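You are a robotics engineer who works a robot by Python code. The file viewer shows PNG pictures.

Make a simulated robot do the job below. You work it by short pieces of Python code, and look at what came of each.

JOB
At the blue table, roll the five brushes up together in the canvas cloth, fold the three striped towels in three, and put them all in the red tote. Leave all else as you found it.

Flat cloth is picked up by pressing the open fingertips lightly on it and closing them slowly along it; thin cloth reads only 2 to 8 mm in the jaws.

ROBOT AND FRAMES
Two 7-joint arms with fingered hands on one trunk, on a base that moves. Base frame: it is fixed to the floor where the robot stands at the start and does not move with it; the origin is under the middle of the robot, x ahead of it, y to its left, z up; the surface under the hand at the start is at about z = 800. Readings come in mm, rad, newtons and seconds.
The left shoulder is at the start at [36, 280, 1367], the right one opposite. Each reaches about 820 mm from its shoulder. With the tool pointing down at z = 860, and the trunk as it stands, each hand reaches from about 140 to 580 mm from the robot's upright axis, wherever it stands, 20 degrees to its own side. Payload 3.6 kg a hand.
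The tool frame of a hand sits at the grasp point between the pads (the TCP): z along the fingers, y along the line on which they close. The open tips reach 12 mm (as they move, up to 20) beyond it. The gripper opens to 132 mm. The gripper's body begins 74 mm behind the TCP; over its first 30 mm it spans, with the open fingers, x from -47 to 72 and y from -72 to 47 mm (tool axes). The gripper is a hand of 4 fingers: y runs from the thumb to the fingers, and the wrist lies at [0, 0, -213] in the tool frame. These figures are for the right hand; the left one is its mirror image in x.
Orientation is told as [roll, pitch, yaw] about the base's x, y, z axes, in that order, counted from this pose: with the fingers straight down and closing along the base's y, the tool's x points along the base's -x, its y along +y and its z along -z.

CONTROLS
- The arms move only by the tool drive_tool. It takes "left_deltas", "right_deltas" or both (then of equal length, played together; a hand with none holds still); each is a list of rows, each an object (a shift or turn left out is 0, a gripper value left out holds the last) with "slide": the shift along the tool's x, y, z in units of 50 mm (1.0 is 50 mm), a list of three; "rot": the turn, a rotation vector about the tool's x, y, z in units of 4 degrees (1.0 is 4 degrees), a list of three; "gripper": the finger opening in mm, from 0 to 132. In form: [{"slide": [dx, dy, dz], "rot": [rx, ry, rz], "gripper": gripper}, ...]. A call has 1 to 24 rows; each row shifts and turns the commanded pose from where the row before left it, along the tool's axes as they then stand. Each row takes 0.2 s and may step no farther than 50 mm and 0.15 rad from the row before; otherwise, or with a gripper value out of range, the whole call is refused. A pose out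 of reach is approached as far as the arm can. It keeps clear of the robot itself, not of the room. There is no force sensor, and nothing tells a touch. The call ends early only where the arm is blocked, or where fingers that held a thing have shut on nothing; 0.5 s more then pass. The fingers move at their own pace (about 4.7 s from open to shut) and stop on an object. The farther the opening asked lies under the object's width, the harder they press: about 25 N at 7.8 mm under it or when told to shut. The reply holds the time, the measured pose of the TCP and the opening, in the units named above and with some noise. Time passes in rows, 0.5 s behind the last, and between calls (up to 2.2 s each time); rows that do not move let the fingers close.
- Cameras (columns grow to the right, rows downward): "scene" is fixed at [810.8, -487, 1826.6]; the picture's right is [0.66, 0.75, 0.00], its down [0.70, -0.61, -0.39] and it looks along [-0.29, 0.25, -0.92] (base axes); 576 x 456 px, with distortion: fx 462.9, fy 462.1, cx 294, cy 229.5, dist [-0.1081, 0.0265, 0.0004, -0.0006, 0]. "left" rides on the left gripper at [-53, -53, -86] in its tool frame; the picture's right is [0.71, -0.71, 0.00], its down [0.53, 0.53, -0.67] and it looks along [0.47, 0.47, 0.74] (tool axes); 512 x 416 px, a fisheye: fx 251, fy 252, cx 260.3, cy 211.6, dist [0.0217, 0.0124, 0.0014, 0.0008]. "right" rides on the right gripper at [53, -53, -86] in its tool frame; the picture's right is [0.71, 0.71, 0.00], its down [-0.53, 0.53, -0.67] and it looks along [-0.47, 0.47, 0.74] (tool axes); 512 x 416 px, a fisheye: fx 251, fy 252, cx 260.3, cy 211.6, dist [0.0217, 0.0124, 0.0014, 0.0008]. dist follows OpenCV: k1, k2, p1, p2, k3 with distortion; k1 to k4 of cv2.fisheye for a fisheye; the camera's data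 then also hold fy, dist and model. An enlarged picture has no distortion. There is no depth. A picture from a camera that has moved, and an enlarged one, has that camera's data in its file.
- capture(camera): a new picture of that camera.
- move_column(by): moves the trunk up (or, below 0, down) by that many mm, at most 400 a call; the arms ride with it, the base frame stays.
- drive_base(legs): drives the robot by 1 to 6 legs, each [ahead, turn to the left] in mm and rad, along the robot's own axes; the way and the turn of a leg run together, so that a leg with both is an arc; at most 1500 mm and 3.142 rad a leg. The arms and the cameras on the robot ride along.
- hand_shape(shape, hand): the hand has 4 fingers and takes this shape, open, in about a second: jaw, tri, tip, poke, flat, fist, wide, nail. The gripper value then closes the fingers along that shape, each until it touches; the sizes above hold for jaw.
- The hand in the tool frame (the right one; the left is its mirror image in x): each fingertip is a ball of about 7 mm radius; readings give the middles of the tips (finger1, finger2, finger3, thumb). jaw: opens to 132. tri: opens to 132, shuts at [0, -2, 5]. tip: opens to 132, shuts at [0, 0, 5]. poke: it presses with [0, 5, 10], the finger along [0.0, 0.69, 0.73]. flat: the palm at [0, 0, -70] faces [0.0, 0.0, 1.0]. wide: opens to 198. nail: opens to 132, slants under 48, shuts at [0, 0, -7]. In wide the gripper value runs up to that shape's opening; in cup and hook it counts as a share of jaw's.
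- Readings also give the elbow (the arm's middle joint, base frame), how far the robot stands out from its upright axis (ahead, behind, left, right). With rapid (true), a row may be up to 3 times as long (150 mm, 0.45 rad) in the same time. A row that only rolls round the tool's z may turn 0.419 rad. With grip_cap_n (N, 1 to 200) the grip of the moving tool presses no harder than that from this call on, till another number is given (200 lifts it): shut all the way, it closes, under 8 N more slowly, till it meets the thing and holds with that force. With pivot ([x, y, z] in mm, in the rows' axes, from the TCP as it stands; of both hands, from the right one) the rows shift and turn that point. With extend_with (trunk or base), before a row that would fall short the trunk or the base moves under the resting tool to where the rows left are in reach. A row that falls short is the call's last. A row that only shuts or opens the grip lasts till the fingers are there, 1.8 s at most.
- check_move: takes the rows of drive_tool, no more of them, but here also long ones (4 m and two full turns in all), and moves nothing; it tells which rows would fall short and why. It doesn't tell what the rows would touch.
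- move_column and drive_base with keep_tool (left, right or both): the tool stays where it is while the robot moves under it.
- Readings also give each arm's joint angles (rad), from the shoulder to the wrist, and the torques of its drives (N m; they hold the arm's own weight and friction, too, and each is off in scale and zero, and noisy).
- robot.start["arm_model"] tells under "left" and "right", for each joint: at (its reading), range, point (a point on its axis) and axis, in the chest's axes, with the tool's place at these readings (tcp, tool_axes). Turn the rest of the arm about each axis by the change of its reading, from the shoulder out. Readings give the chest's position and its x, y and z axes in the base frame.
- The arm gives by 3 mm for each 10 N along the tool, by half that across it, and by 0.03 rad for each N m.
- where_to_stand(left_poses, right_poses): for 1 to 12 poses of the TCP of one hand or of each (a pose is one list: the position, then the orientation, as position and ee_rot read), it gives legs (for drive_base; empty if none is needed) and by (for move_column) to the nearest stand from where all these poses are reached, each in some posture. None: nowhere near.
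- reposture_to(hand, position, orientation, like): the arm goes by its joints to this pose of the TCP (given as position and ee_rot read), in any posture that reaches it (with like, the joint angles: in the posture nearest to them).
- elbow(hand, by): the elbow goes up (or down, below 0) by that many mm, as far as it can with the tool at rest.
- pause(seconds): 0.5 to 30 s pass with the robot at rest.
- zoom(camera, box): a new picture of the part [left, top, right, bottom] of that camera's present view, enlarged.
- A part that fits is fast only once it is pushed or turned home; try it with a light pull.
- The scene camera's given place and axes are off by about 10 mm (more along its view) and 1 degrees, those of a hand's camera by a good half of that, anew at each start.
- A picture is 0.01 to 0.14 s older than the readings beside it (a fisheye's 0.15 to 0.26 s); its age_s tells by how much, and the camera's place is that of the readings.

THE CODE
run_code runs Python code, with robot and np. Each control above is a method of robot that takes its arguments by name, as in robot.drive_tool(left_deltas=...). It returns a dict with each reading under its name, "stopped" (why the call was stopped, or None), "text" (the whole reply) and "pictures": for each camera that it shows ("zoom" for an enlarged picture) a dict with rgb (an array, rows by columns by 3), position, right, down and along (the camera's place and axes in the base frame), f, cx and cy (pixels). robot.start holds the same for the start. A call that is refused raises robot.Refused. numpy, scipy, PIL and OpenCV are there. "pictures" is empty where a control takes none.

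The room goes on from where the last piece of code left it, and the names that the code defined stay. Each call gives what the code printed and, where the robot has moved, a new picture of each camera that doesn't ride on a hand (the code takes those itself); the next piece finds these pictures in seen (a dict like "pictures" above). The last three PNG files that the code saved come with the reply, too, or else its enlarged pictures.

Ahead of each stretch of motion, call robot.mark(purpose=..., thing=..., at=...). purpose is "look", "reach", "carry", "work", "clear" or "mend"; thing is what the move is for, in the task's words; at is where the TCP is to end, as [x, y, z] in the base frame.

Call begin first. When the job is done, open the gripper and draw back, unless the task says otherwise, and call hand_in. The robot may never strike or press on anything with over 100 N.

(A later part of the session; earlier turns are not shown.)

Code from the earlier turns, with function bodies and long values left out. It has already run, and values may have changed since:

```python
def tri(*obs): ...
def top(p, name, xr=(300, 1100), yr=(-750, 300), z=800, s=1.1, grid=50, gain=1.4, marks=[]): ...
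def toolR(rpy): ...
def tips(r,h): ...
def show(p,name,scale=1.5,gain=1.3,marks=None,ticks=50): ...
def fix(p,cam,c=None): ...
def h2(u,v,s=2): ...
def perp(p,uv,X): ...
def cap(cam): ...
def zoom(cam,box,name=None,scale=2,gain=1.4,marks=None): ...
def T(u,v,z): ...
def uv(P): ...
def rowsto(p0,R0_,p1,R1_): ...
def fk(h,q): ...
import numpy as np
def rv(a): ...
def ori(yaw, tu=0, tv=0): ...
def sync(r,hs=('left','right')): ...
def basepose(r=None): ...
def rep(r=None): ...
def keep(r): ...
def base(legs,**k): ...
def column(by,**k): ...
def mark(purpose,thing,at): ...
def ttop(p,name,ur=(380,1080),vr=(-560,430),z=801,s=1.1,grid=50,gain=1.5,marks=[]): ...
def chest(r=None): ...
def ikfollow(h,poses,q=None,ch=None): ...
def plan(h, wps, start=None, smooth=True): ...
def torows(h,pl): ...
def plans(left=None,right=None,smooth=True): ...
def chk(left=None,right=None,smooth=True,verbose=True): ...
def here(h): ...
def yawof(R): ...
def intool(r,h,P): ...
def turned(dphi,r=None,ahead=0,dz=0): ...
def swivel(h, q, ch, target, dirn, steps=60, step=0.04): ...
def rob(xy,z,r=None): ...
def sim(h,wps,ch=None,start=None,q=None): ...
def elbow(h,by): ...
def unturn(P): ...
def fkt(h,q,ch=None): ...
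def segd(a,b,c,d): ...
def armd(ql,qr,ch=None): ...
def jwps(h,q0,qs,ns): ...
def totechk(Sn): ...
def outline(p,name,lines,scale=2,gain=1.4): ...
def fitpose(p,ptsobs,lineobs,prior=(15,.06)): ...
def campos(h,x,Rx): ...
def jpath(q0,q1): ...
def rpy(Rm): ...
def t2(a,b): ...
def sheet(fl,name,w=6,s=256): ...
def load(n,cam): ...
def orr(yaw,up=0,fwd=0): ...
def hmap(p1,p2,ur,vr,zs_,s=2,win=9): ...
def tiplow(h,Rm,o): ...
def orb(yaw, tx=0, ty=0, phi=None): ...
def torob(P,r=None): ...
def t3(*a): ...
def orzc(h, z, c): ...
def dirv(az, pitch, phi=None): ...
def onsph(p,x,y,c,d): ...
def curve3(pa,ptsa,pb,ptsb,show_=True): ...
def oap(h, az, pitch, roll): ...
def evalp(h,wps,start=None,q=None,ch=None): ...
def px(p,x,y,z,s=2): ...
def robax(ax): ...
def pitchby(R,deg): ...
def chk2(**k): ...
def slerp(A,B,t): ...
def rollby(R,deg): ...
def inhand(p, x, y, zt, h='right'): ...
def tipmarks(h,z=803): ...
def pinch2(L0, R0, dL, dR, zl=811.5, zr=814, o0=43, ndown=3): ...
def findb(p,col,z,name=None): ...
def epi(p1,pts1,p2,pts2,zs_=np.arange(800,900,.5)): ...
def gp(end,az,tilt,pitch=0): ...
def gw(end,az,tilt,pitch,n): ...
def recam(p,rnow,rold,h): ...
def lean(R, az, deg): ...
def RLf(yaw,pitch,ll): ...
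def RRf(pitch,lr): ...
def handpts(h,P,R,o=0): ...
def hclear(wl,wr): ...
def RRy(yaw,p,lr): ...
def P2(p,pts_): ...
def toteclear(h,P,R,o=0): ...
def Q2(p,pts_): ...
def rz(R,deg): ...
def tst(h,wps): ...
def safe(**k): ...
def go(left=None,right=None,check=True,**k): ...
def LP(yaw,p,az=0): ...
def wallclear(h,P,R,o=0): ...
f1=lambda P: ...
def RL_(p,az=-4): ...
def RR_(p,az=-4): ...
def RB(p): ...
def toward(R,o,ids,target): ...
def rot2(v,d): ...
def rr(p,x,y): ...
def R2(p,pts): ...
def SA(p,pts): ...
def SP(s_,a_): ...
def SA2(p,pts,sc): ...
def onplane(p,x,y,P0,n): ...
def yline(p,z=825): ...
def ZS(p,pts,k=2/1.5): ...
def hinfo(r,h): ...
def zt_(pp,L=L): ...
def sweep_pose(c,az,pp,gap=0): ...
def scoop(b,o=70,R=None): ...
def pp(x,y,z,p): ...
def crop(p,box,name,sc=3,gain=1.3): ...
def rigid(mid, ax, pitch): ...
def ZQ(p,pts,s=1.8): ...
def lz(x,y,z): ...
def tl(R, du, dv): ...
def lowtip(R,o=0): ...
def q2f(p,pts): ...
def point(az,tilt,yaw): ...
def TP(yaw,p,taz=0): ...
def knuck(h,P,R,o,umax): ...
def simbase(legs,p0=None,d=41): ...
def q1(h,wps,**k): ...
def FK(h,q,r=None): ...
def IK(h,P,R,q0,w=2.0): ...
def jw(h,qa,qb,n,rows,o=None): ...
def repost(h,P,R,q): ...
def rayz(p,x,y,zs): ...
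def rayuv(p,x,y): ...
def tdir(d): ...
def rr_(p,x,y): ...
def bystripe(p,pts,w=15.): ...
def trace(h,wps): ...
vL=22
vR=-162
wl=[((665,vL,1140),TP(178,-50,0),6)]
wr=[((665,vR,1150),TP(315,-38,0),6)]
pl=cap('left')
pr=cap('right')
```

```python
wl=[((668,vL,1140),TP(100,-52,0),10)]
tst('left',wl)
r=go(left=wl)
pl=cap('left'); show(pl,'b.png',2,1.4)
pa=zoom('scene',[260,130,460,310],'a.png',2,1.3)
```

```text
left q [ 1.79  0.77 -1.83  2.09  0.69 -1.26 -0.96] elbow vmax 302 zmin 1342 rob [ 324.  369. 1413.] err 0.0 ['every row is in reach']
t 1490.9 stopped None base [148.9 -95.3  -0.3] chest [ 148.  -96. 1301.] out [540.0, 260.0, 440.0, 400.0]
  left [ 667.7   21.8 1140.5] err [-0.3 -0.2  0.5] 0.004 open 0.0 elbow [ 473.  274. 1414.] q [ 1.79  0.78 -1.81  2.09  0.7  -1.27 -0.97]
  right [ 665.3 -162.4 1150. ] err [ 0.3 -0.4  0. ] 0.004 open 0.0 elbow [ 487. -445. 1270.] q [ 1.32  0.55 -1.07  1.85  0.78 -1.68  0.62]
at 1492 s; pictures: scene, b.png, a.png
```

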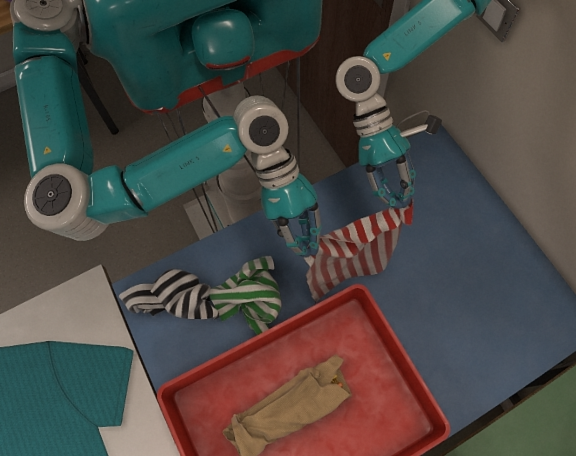

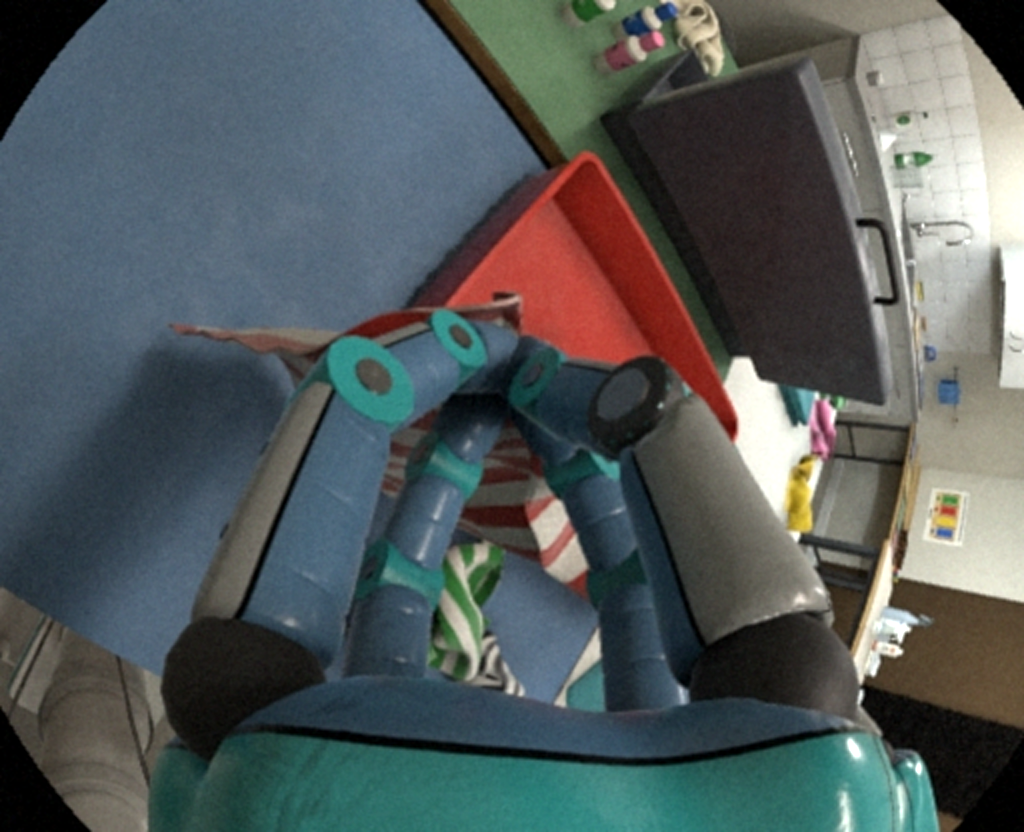

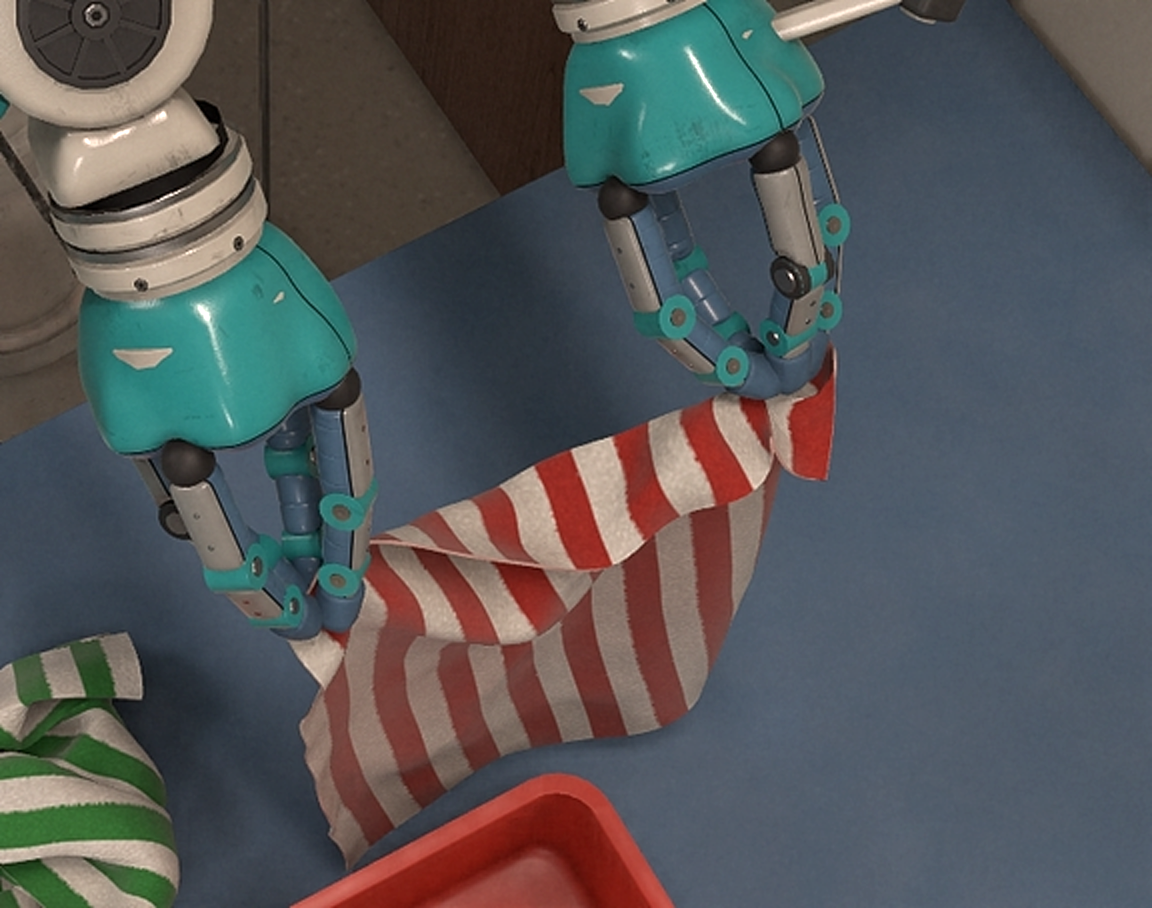

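```python
for z in (820,835,850):
    print(z,Q2(pa,[(350,872,z),(500,762,z),(610,738,z),(670,724,z),(698,700,z)]),Q2(pl,[(172,328,z),(255,348,z),(295,385,z)]))
zl=zoom('left',[60,130,220,250],'b.png',2,1.5)
```

```text
820 [(691, -144), (679, -58), (694, -7), (702, 21), (698, 39)] [(658, 98), (690, 38), (689, -6)]
835 [(694, -146), (682, -61), (697, -11), (705, 16), (701, 34)] [(657, 97), (687, 39), (687, -3)]
850 [(697, -149), (686, -65), (700, -16), (707, 12), (704, 29)] [(656, 96), (685, 41), (684, 0)]
at 1493 s; pictures: b.png
```

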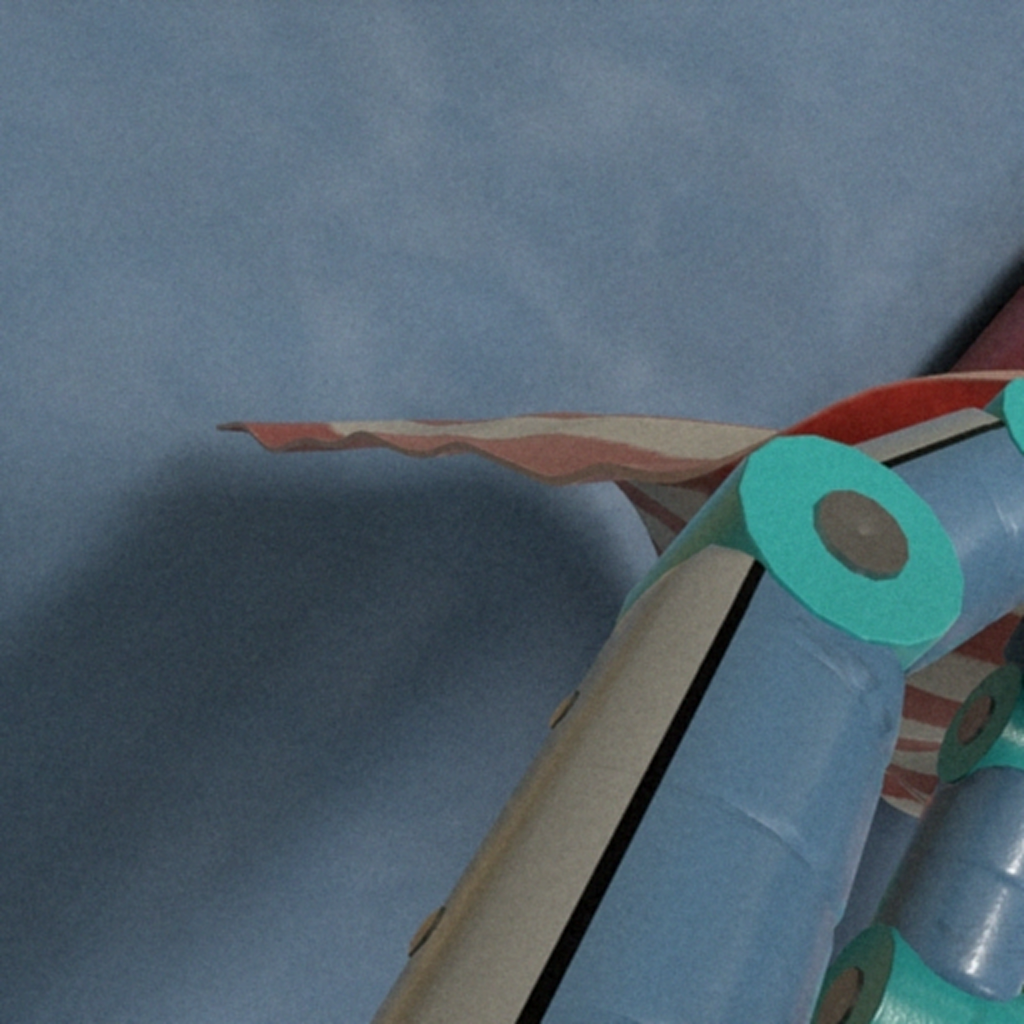

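```python
wl=[((650,vL,1118),TP(100,-50,0),3),((590,vL,1062),TP(104,-44,0),4),((520,vL,995),TP(108,-36,0),4)]
wr=[((650,vR,1130),TP(315,-36,0),3),((590,vR,1074),TP(315,-32,0),4),((520,vR,1007),TP(315,-28,0),4)]
trace('left',wl); trace('right',wr)
r=go(left=wl,right=wr)
pl=cap('left'); show(pl,'b.png',2,1.4)
pa=zoom('scene',[230,130,430,310],'a.png',2,1.3)
pr=cap('right'); show(pr,'c.png',2,1.4)
```

```text
left (650, 22, 1118) q [ 1.75  0.76 -1.83  2.12  0.67 -1.29 -0.93] elb [ 478.  272. 1401.]
left (590, 22, 1062) q [ 1.64  0.7  -1.85  2.23  0.64 -1.39 -0.76] elb [ 487.  266. 1364.]
left (520, 22, 995) q [ 1.49  0.61 -1.89  2.29  0.59 -1.46 -0.59] elb [ 493.  255. 1308.]
vmax 273 err 0.0
right (650, -162, 1130) q [ 1.28  0.54 -1.08  1.88  0.78 -1.68  0.65] elb [ 484. -445. 1258.]
right (590, -162, 1074) q [ 1.17  0.52 -1.16  2.02  0.73 -1.74  0.78] elb [ 474. -449. 1221.]
right (520, -162, 1007) q [ 1.03  0.48 -1.29  2.14  0.63 -1.77  0.91] elb [ 454. -449. 1174.]
vmax -444 err 0.1
t 1496.0 stopped None base [148.9 -95.3  -0.3] chest [ 148.  -96. 1302.] out [420.0, 260.0, 420.0, 410.0]
  left [519.7  22.3 995.4] err [-0.3  0.3  0.4] 0.005 open 0.0 elbow [ 493.  254. 1309.] q [ 1.49  0.61 -1.89  2.3   0.59 -1.47 -0.59]
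  right [ 519.8 -162.5 1007. ] err [-0.2 -0.5  0. ] 0.004 open 0.0 elbow [ 452. -449. 1171.] q [ 1.02  0.47 -1.28  2.14  0.62 -1.79  0.91]
at 1496 s; pictures: scene, b.png, a.png, c.png
```

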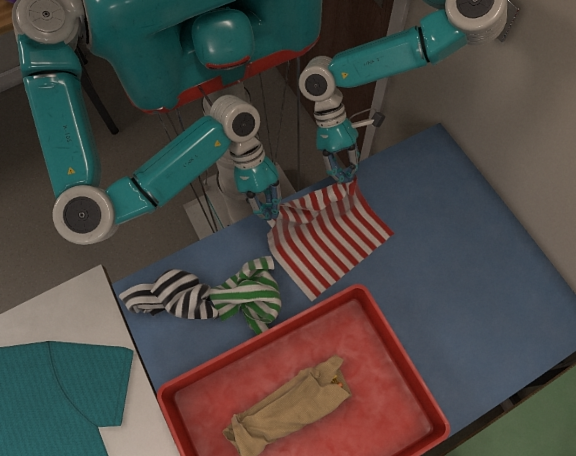

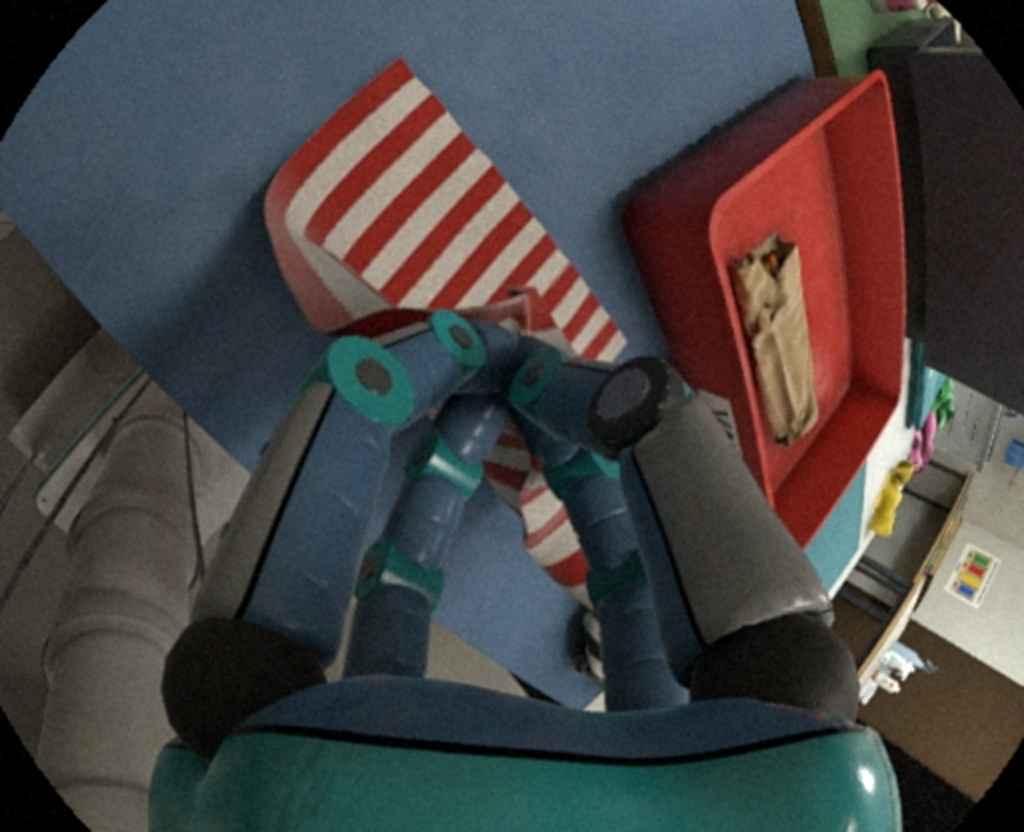

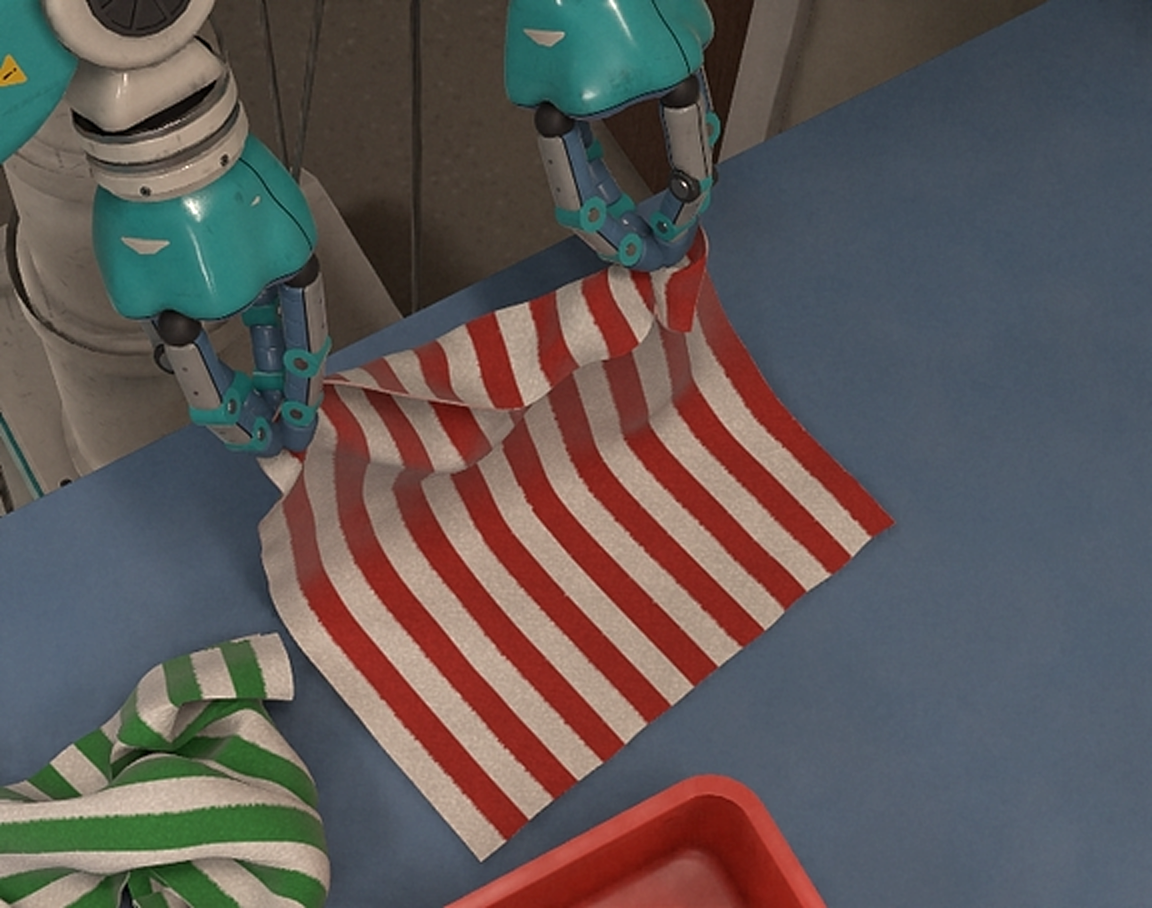

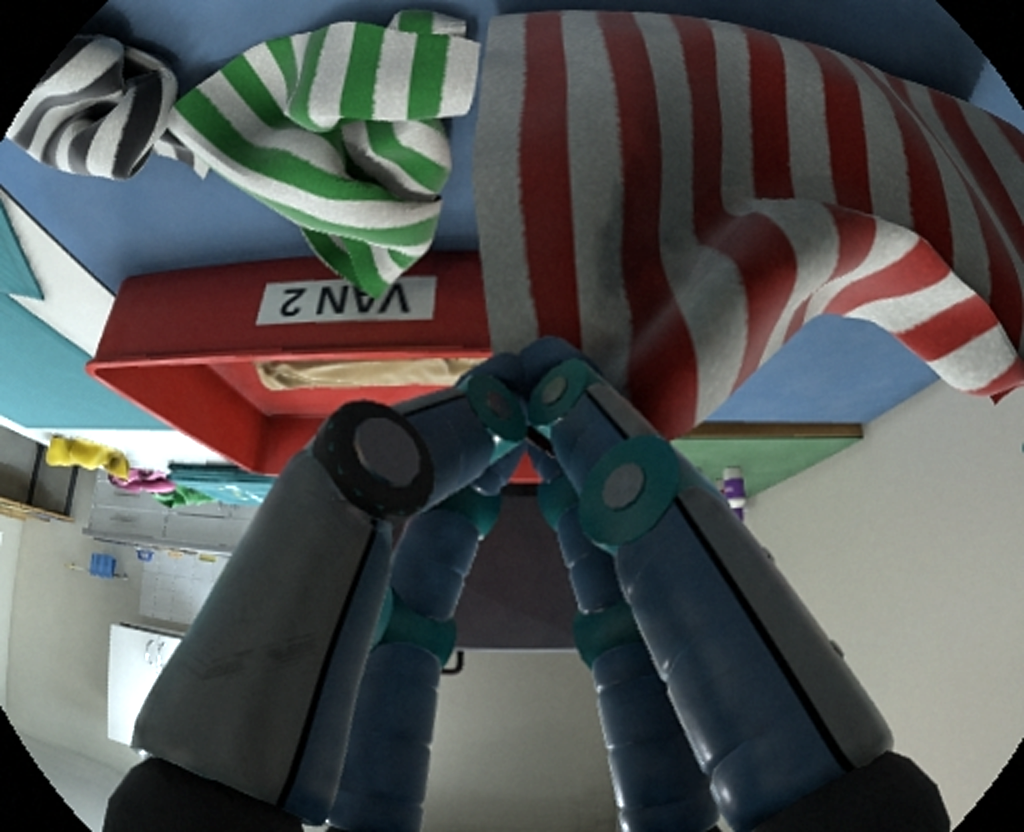

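```python
print(Q2(pa,[(482,862,803),(895,522,803),(310,660,803),(770,415,803)]), Q2(pl,[(402,58,803),(627,343,803),(280,172,808)]))
t3((pa,895,522),(pl,402,58)); t3((pa,482,862),(pl,627,343))
```

```text
[(679, -147), (629, 113), (554, -170), (551, 91)] [(627, 111), (673, -143), (535, 94)]
uv [628. 113. 801.] rob [478. 210. 801.] [1.2, 1.2]
uv [ 677. -146.  798.] rob [528. -48. 798.] [0.6, 0.6]
at 1496 s; pictures: none, as the robot has not moved
```

```python
class TW:
    def __init__(s,fr,fl):
        s.fr=np.array(fr,float); s.fl=np.array(fl,float); d=s.fl-s.fr; s.W=np.linalg.norm(d); s.b=d/s.W; s.a=np.array([s.b[1],-s.b[0]]); s.ang=np.degrees(np.arctan2(s.a[1],s.a[0]))
    def R(s,ss,off,z): p=s.fr-ss*s.a+off*s.b; return (round(p[0],1),round(p[1],1),z)
    def L(s,ss,off,z): p=s.fl-ss*s.a-off*s.b; return (round(p[0],1),round(p[1],1),z)
    def loc(s,p): d=np.array(p[:2],float)-s.fr; return (round(-d@s.a),round(d@s.b))
tw=TW((678,-146),(628,113)); print(tw.W,tw.ang)
A_=tw.ang
wr=[(tw.R(200,17,958),TP(315,-24,A_),3),(tw.R(207,19,910),TP(315,-16,A_),3),(tw.R(180,20,865),TP(315,-6,A_),3),(tw.R(150,20,842),TP(315,4,A_),3)]
wl=[(tw.L(180,58,945),TP(112,-28,A_),3),(tw.L(208,50,895),TP(120,-20,A_),3),(tw.L(195,48,858),TP(128,-10,A_),3),(tw.L(172,48,836),TP(132,-2,A_),3)]
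trace('left',wl); trace('right',wr)
print(hclear([(w[0],w[1]) for w in wl],[(w[0],w[1]) for w in wr]))
tst('left',wl); tst('right',wr)
```

```text
263.78210705049725 10.926546362880536
left (np.float64(462.3), np.float64(21.9), 945) q [ 1.32  0.5  -1.85  2.25  0.66 -1.57 -0.36] elb [ 488.  239. 1246.]
left (np.float64(433.2), np.float64(24.5), 895) q [ 1.19  0.51 -1.86  2.18  0.64 -1.47 -0.29] elb [ 472.  254. 1207.]
left (np.float64(445.6), np.float64(28.9), 858) q [ 1.12  0.57 -1.81  2.02  0.77 -1.26 -0.37] elb [ 462.  276. 1196.]
left (np.float64(468.2), np.float64(33.3), 836) q [ 1.11  0.59 -1.77  1.84  0.98 -1.1  -0.54] elb [ 459.  281. 1195.]
vmax 281 err 0.0
right (np.float64(478.4), np.float64(-167.2), 958) q [ 0.95  0.52 -1.4   2.19  0.57 -1.64  0.8 ] elb [ 435. -470. 1153.]
right (np.float64(471.2), np.float64(-166.6), 910) q [ 0.9   0.5  -1.42  2.04  0.65 -1.54  0.73] elb [ 426. -466. 1137.]
right (np.float64(497.5), np.float64(-160.5), 865) q [ 0.91  0.43 -1.39  1.74  0.84 -1.41  0.53] elb [ 430. -445. 1132.]
right (np.float64(526.9), np.float64(-154.8), 842) q [ 0.94  0.32 -1.35  1.4   1.06 -1.38  0.29] elb [ 438. -410. 1134.]
vmax -410 err 0.0
[80, 86, 88, 91]
left q [ 1.11  0.59 -1.77  1.84  0.98 -1.1  -0.54] elbow vmax 281 zmin 1195 rob [ 309.  378. 1195.] err 0.0 ['every row is in reach']
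right q [ 0.94  0.32 -1.35  1.4   1.06 -1.38  0.29] elbow vmax -410 zmin 1132 rob [ 290. -314. 1134.] err 0.0 ['every row is in reach']
at 1496 s; pictures: scene
```

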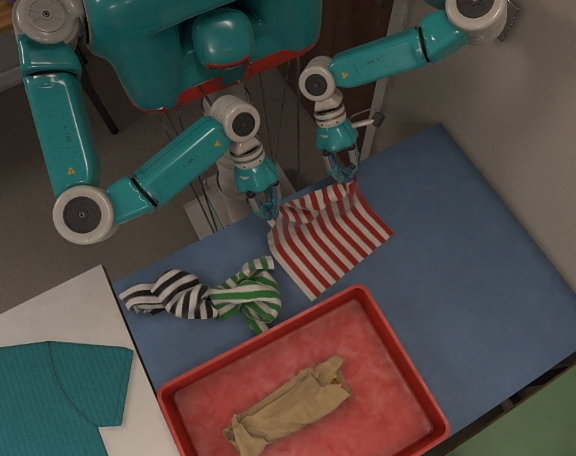

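```python
mark('work','red striped towel, first fold',wr[-1][0])
r=go(left=wl,right=wr)
pl=cap('left'); show(pl,'b.png',2,1.4)
pa=zoom('scene',[230,130,430,310],'a.png',2,1.3)
pr=cap('right'); show(pr,'c.png',2,1.4)
```

```text
t 1499.1 stopped None base [148.9 -95.3  -0.3] chest [ 148.  -96. 1303.] out [440.0, 260.0, 450.0, 370.0]
  left [468.   33.8 836.5] err [-0.2  0.5  0.5] 0.005 open 0.0 elbow [ 460.  281. 1198.] q [ 1.11  0.59 -1.78  1.85  0.97 -1.1  -0.53]
  right [ 526.7 -154.8  842.2] err [-0.2 -0.   0.2] 0.002 open 0.0 elbow [ 437. -411. 1134.] q [ 0.94  0.32 -1.34  1.41  1.06 -1.39  0.29]
at 1499 s; pictures: scene, b.png, a.png, c.png
```

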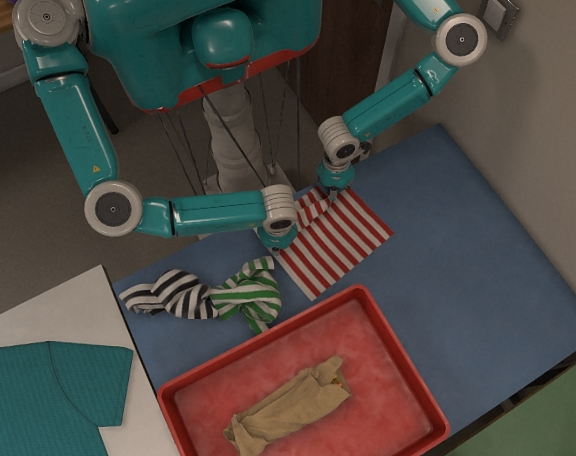

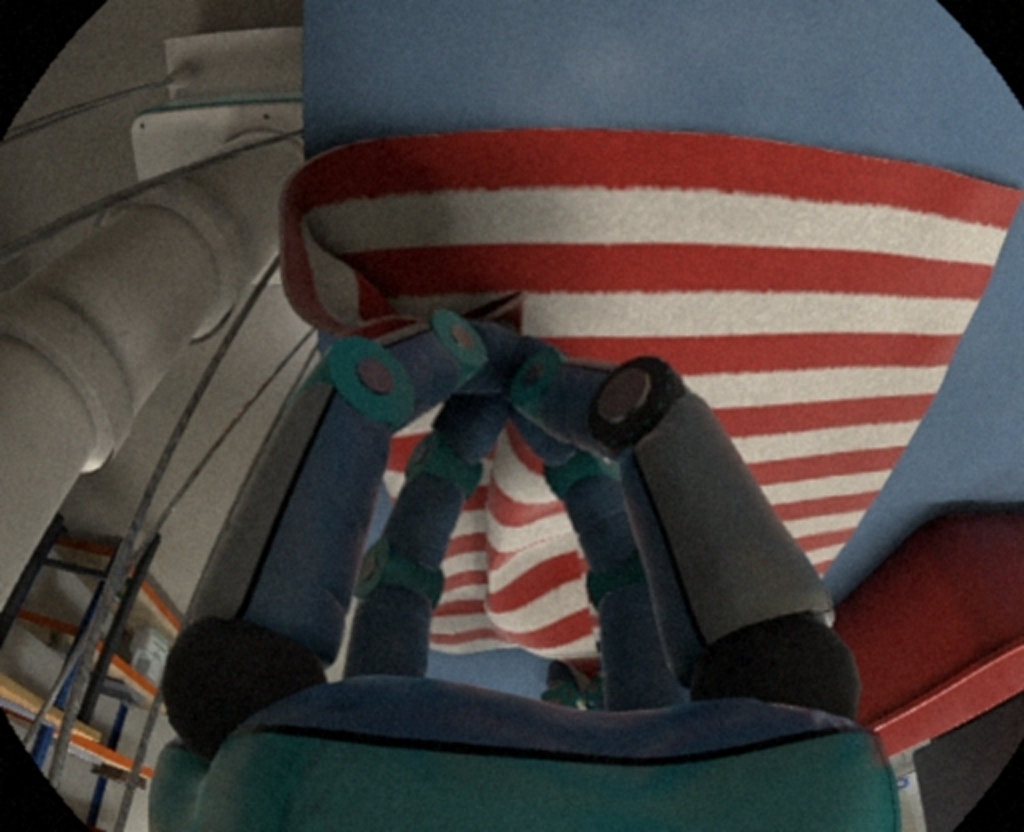

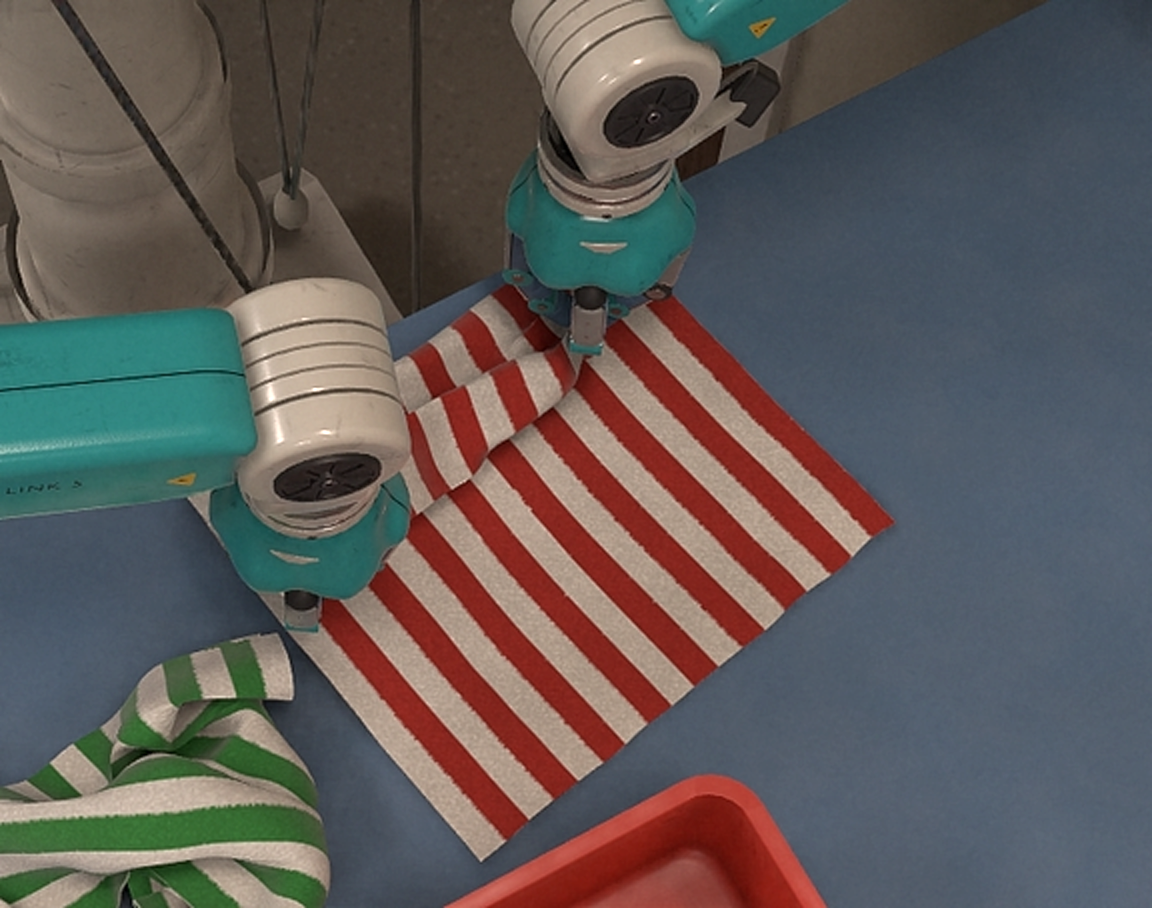

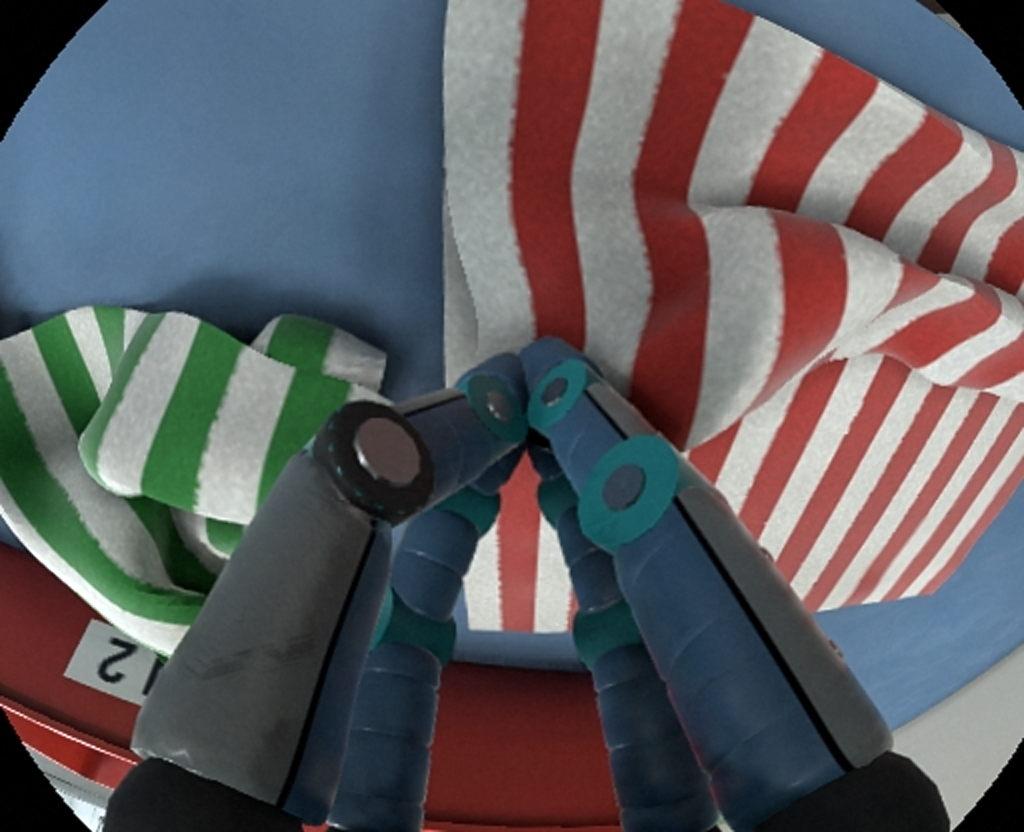

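```python
for z in (812,822):
    for p_ in Q2(pa,[(188,500,z),(395,362,z),(500,288,z)])+Q2(pl,[(281,250,z)])+Q2(pr,[(700,5,z),(880,82,z)]): print(p_,tw.loc(p_),end='; ')
    print()
for p_ in Q2(pa,[(412,520,805),(485,460,805),(560,405,805)])+Q2(pl,[(522,295,825)]): print(p_,tw.loc(p_))
```

```text
(456, -184) (225, 5); (439, -60) (218, 130); (428, 6) (217, 197); (410, 54) (225, 247); (444, -138) (228, 52); (442, -94) (222, 96); 
(460, -186) (222, 2); (443, -63) (215, 126); (433, 3) (212, 193); (414, 58) (221, 250); (446, -141) (227, 49); (445, -101) (220, 88); 
(515, -93) (150, 83)
(504, -46) (152, 131)
(496, 2) (151, 180)
(468, 52) (169, 234)
at 1499 s; pictures: none, as the robot has not moved
```

```python
RRf_=TP(315,-5,A_); RLf_=TP(135,-3,A_)
wr=[(tw.R(140,19,832),TP(315,6,A_),2),(tw.R(122,19,832),None,5,30),(tw.R(95,22,870),TP(315,0,A_),3,46),(tw.R(30,29,850),RRf_,4,46)]
wl=[(tw.L(161,44,827),TP(135,2,A_),2),(tw.L(146,42,828),None,5,30),(tw.L(115,38,870),TP(135,0,A_),3,46),(tw.L(29,29,850),RLf_,4,46)]
trace('left',wl); trace('right',wr)
print(toteclear('right',tw.R(30,29,815),RRf_,46),toteclear('left',tw.L(29,29,812),RLf_,46))
mark('reach','red striped towel, far corners',tw.R(30,29,815))
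r=go(left=wl,right=wr)
pl=cap('left'); show(pl,'b.png',2,1.4,marks=tipmarks('left',803))
pa=zoom('scene',[230,130,430,310],'a.png',2,1.3)
pr=cap('right'); show(pr,'c.png',2,1.4,marks=tipmarks('right',803))
```

```text
left (np.float64(478.3), np.float64(39.3), 827) q [ 1.1   0.59 -1.76  1.75  1.1  -1.05 -0.62] elb [ 458.  284. 1194.]
left (np.float64(492.6), np.float64(44.1), 828) q [ 1.11  0.6  -1.75  1.71  1.13 -1.04 -0.68] elb [ 459.  285. 1198.]
left (np.float64(522.3), np.float64(53.9), 870) q [ 1.19  0.67 -1.72  1.76  1.2  -1.07 -0.71] elb [ 466.  297. 1230.]
left (np.float64(605.0), np.float64(79.0), 850) q [ 1.18  0.62 -1.7   1.43  1.29 -1.   -0.99] elb [ 468.  283. 1222.]
vmax 297 err 0.0
right (np.float64(536.9), np.float64(-153.9), 832) q [ 0.94  0.28 -1.34  1.28  1.1  -1.37  0.21] elb [ 437. -397. 1132.]
right (np.float64(554.6), np.float64(-150.5), 832) q [ 0.97  0.24 -1.32  1.19  1.12 -1.36  0.15] elb [ 441. -385. 1136.]
right (np.float64(580.6), np.float64(-142.4), 870) q [ 1.02  0.28 -1.3   1.28  1.08 -1.37  0.21] elb [ 452. -392. 1154.]
right (np.float64(643.0), np.float64(-123.2), 850) q [ 1.07  0.12 -1.29  0.89  1.06 -1.21  0.03] elb [ 452. -338. 1158.]
vmax -338 err 0.0
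0 89
t 1502.5 stopped None base [148.9 -95.3  -0.3] chest [ 148.  -97. 1302.] out [550.0, 260.0, 460.0, 350.0]
  left [604.6  78.4 850.3] err [-0.4 -0.6  0.3] 0.004 open 45.4 elbow [ 468.  285. 1223.] q [ 1.18  0.63 -1.69  1.44  1.29 -1.   -0.99]
  right [ 642.8 -124.   850.5] err [-0.2 -0.8  0.5] 0.003 open 46.3 elbow [ 454. -341. 1160.] q [ 1.08  0.13 -1.3   0.91  1.07 -1.22  0.04]
at 1502 s; pictures: scene, b.png, a.png, c.png
```

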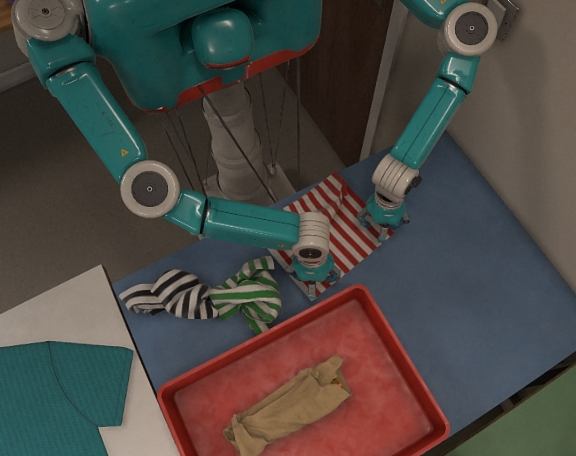

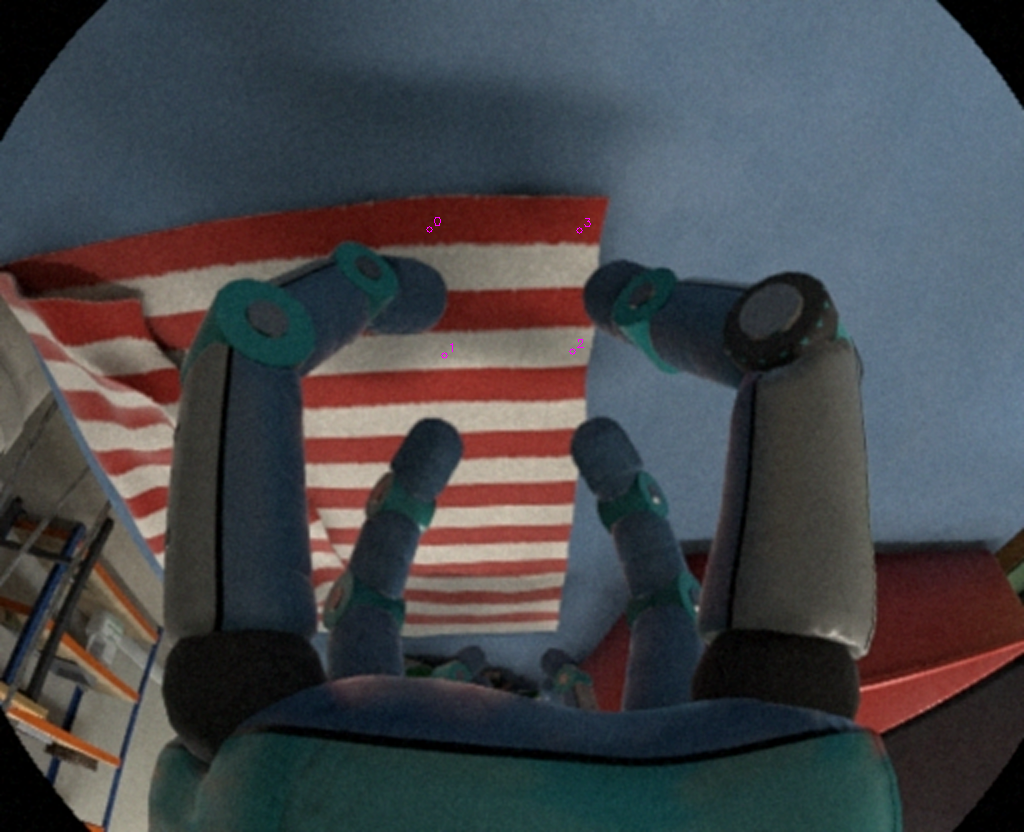

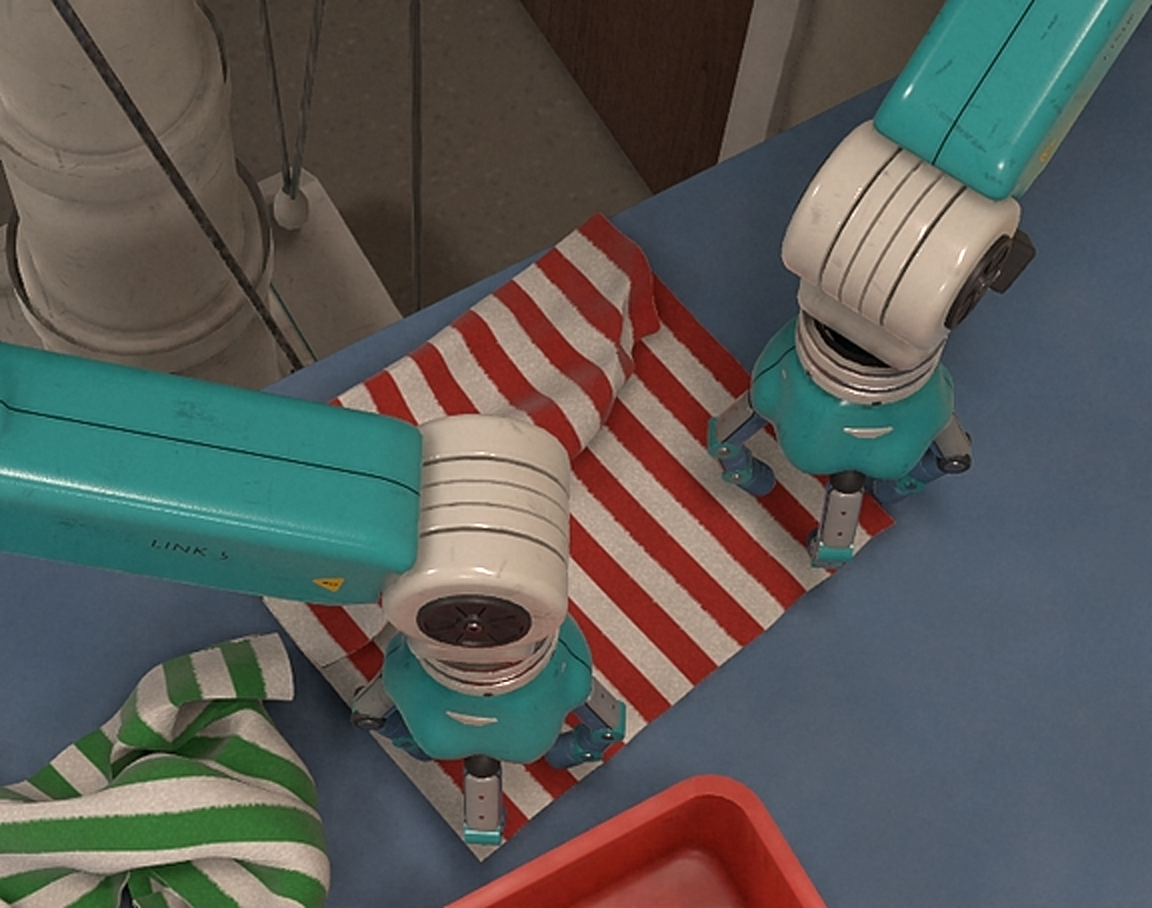

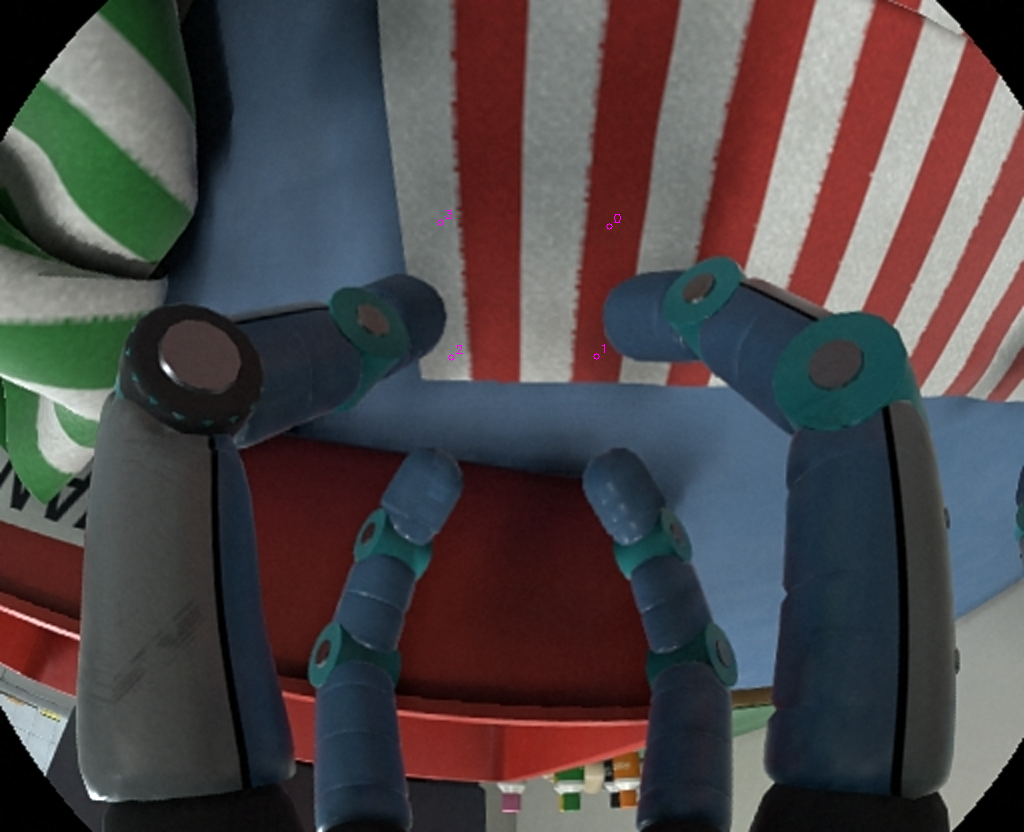

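```python
pa=zoom('scene',[305,165,365,225],'a.png',2,1.5)
zl=zoom('left',[0,100,130,260],'b.png',2,1.6)
```

```text
at 1502 s; pictures: a.png, b.png
```

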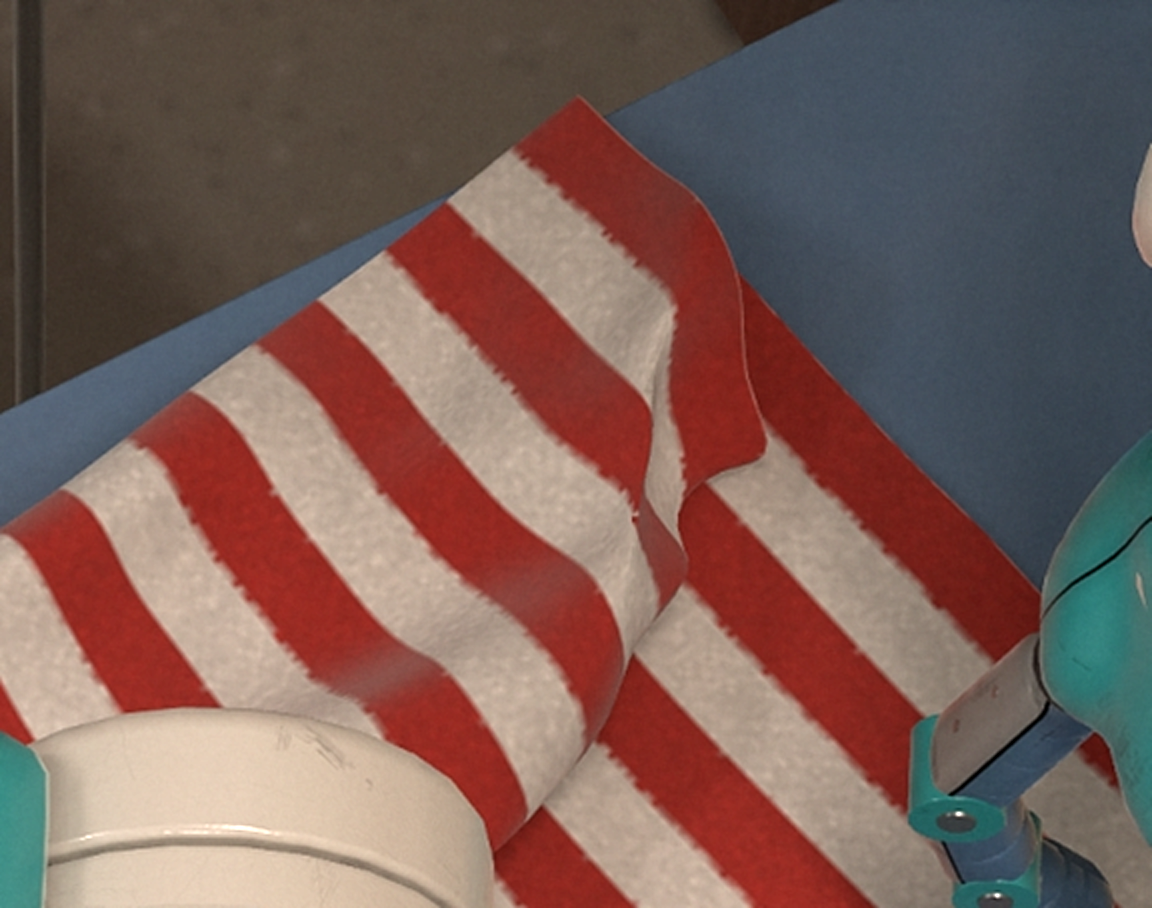

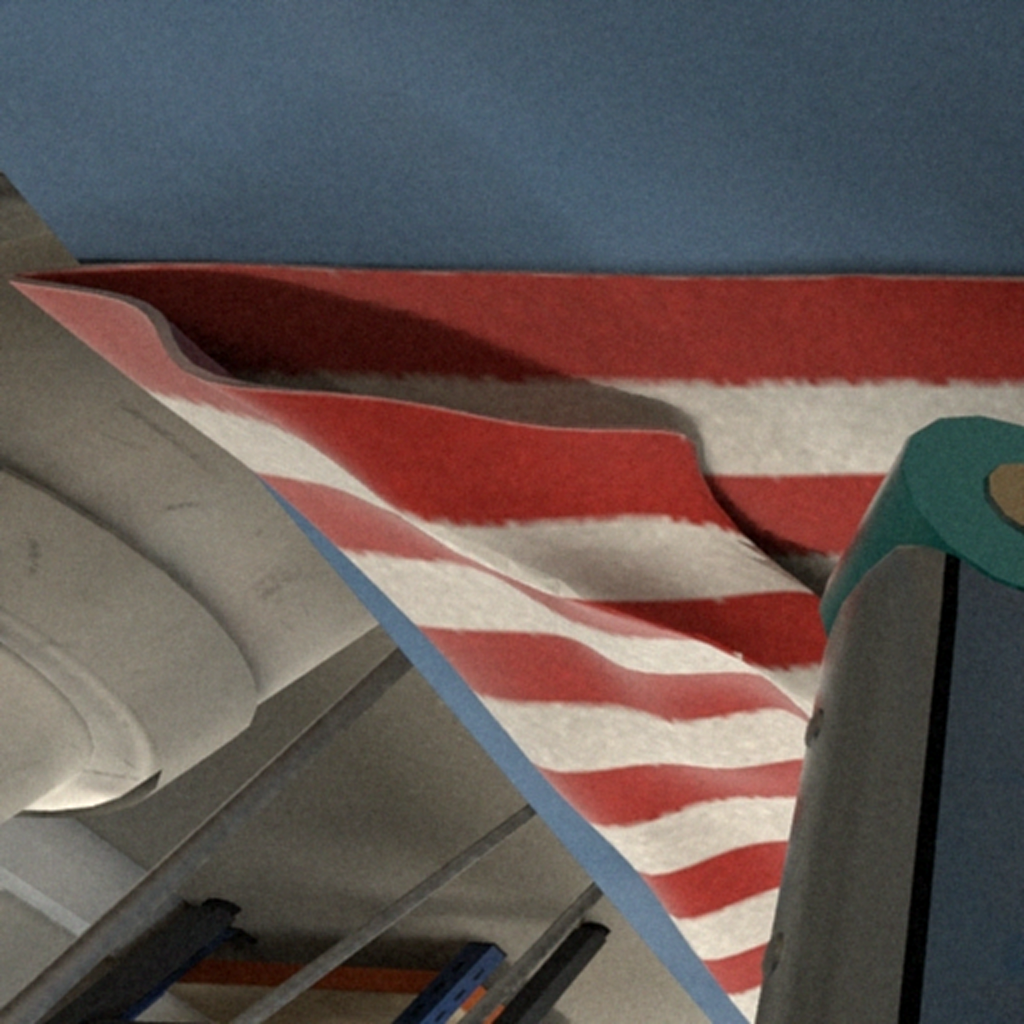

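```python
def T3(*a):
    P=t3(*a); q_=uv(P); print('   loc',tw.loc(q_)); return np.array(q_)
f0=T3((pa,580,97),(zl,10,281))
c0=T3((pa,765,455),(zl,685,435))
print(np.linalg.norm(f0-c0))
for z in (806,812):
    for p_ in Q2(pa,[(580,97,z),(765,455,z),(685,580,z),(590,740,z),(500,850,z),(260,345,z),(0,530,z)]): print(p_,tw.loc(p_),end='; ')
    print()
```

```text
uv [411.  75. 805.] rob [262. 171. 805.] [0.1, 0.1]
   loc (220, 267)
uv [485.  67. 806.] rob [336. 164. 806.] [0.3, 0.3]
   loc (149, 245)
74.31184303857052
(412, 74) (219, 266); (486, 67) (148, 246); (499, 43) (140, 220); (516, 14) (129, 188); (526, -9) (123, 163); (427, 3) (218, 194); (436, -52) (220, 138); 
(415, 72) (217, 264); (488, 64) (147, 242); (501, 41) (138, 217); (519, 12) (126, 185); (528, -10) (122, 162); (430, 1) (216, 191); (439, -53) (217, 137);
at 1502 s; pictures: none, as the robot has not moved
```

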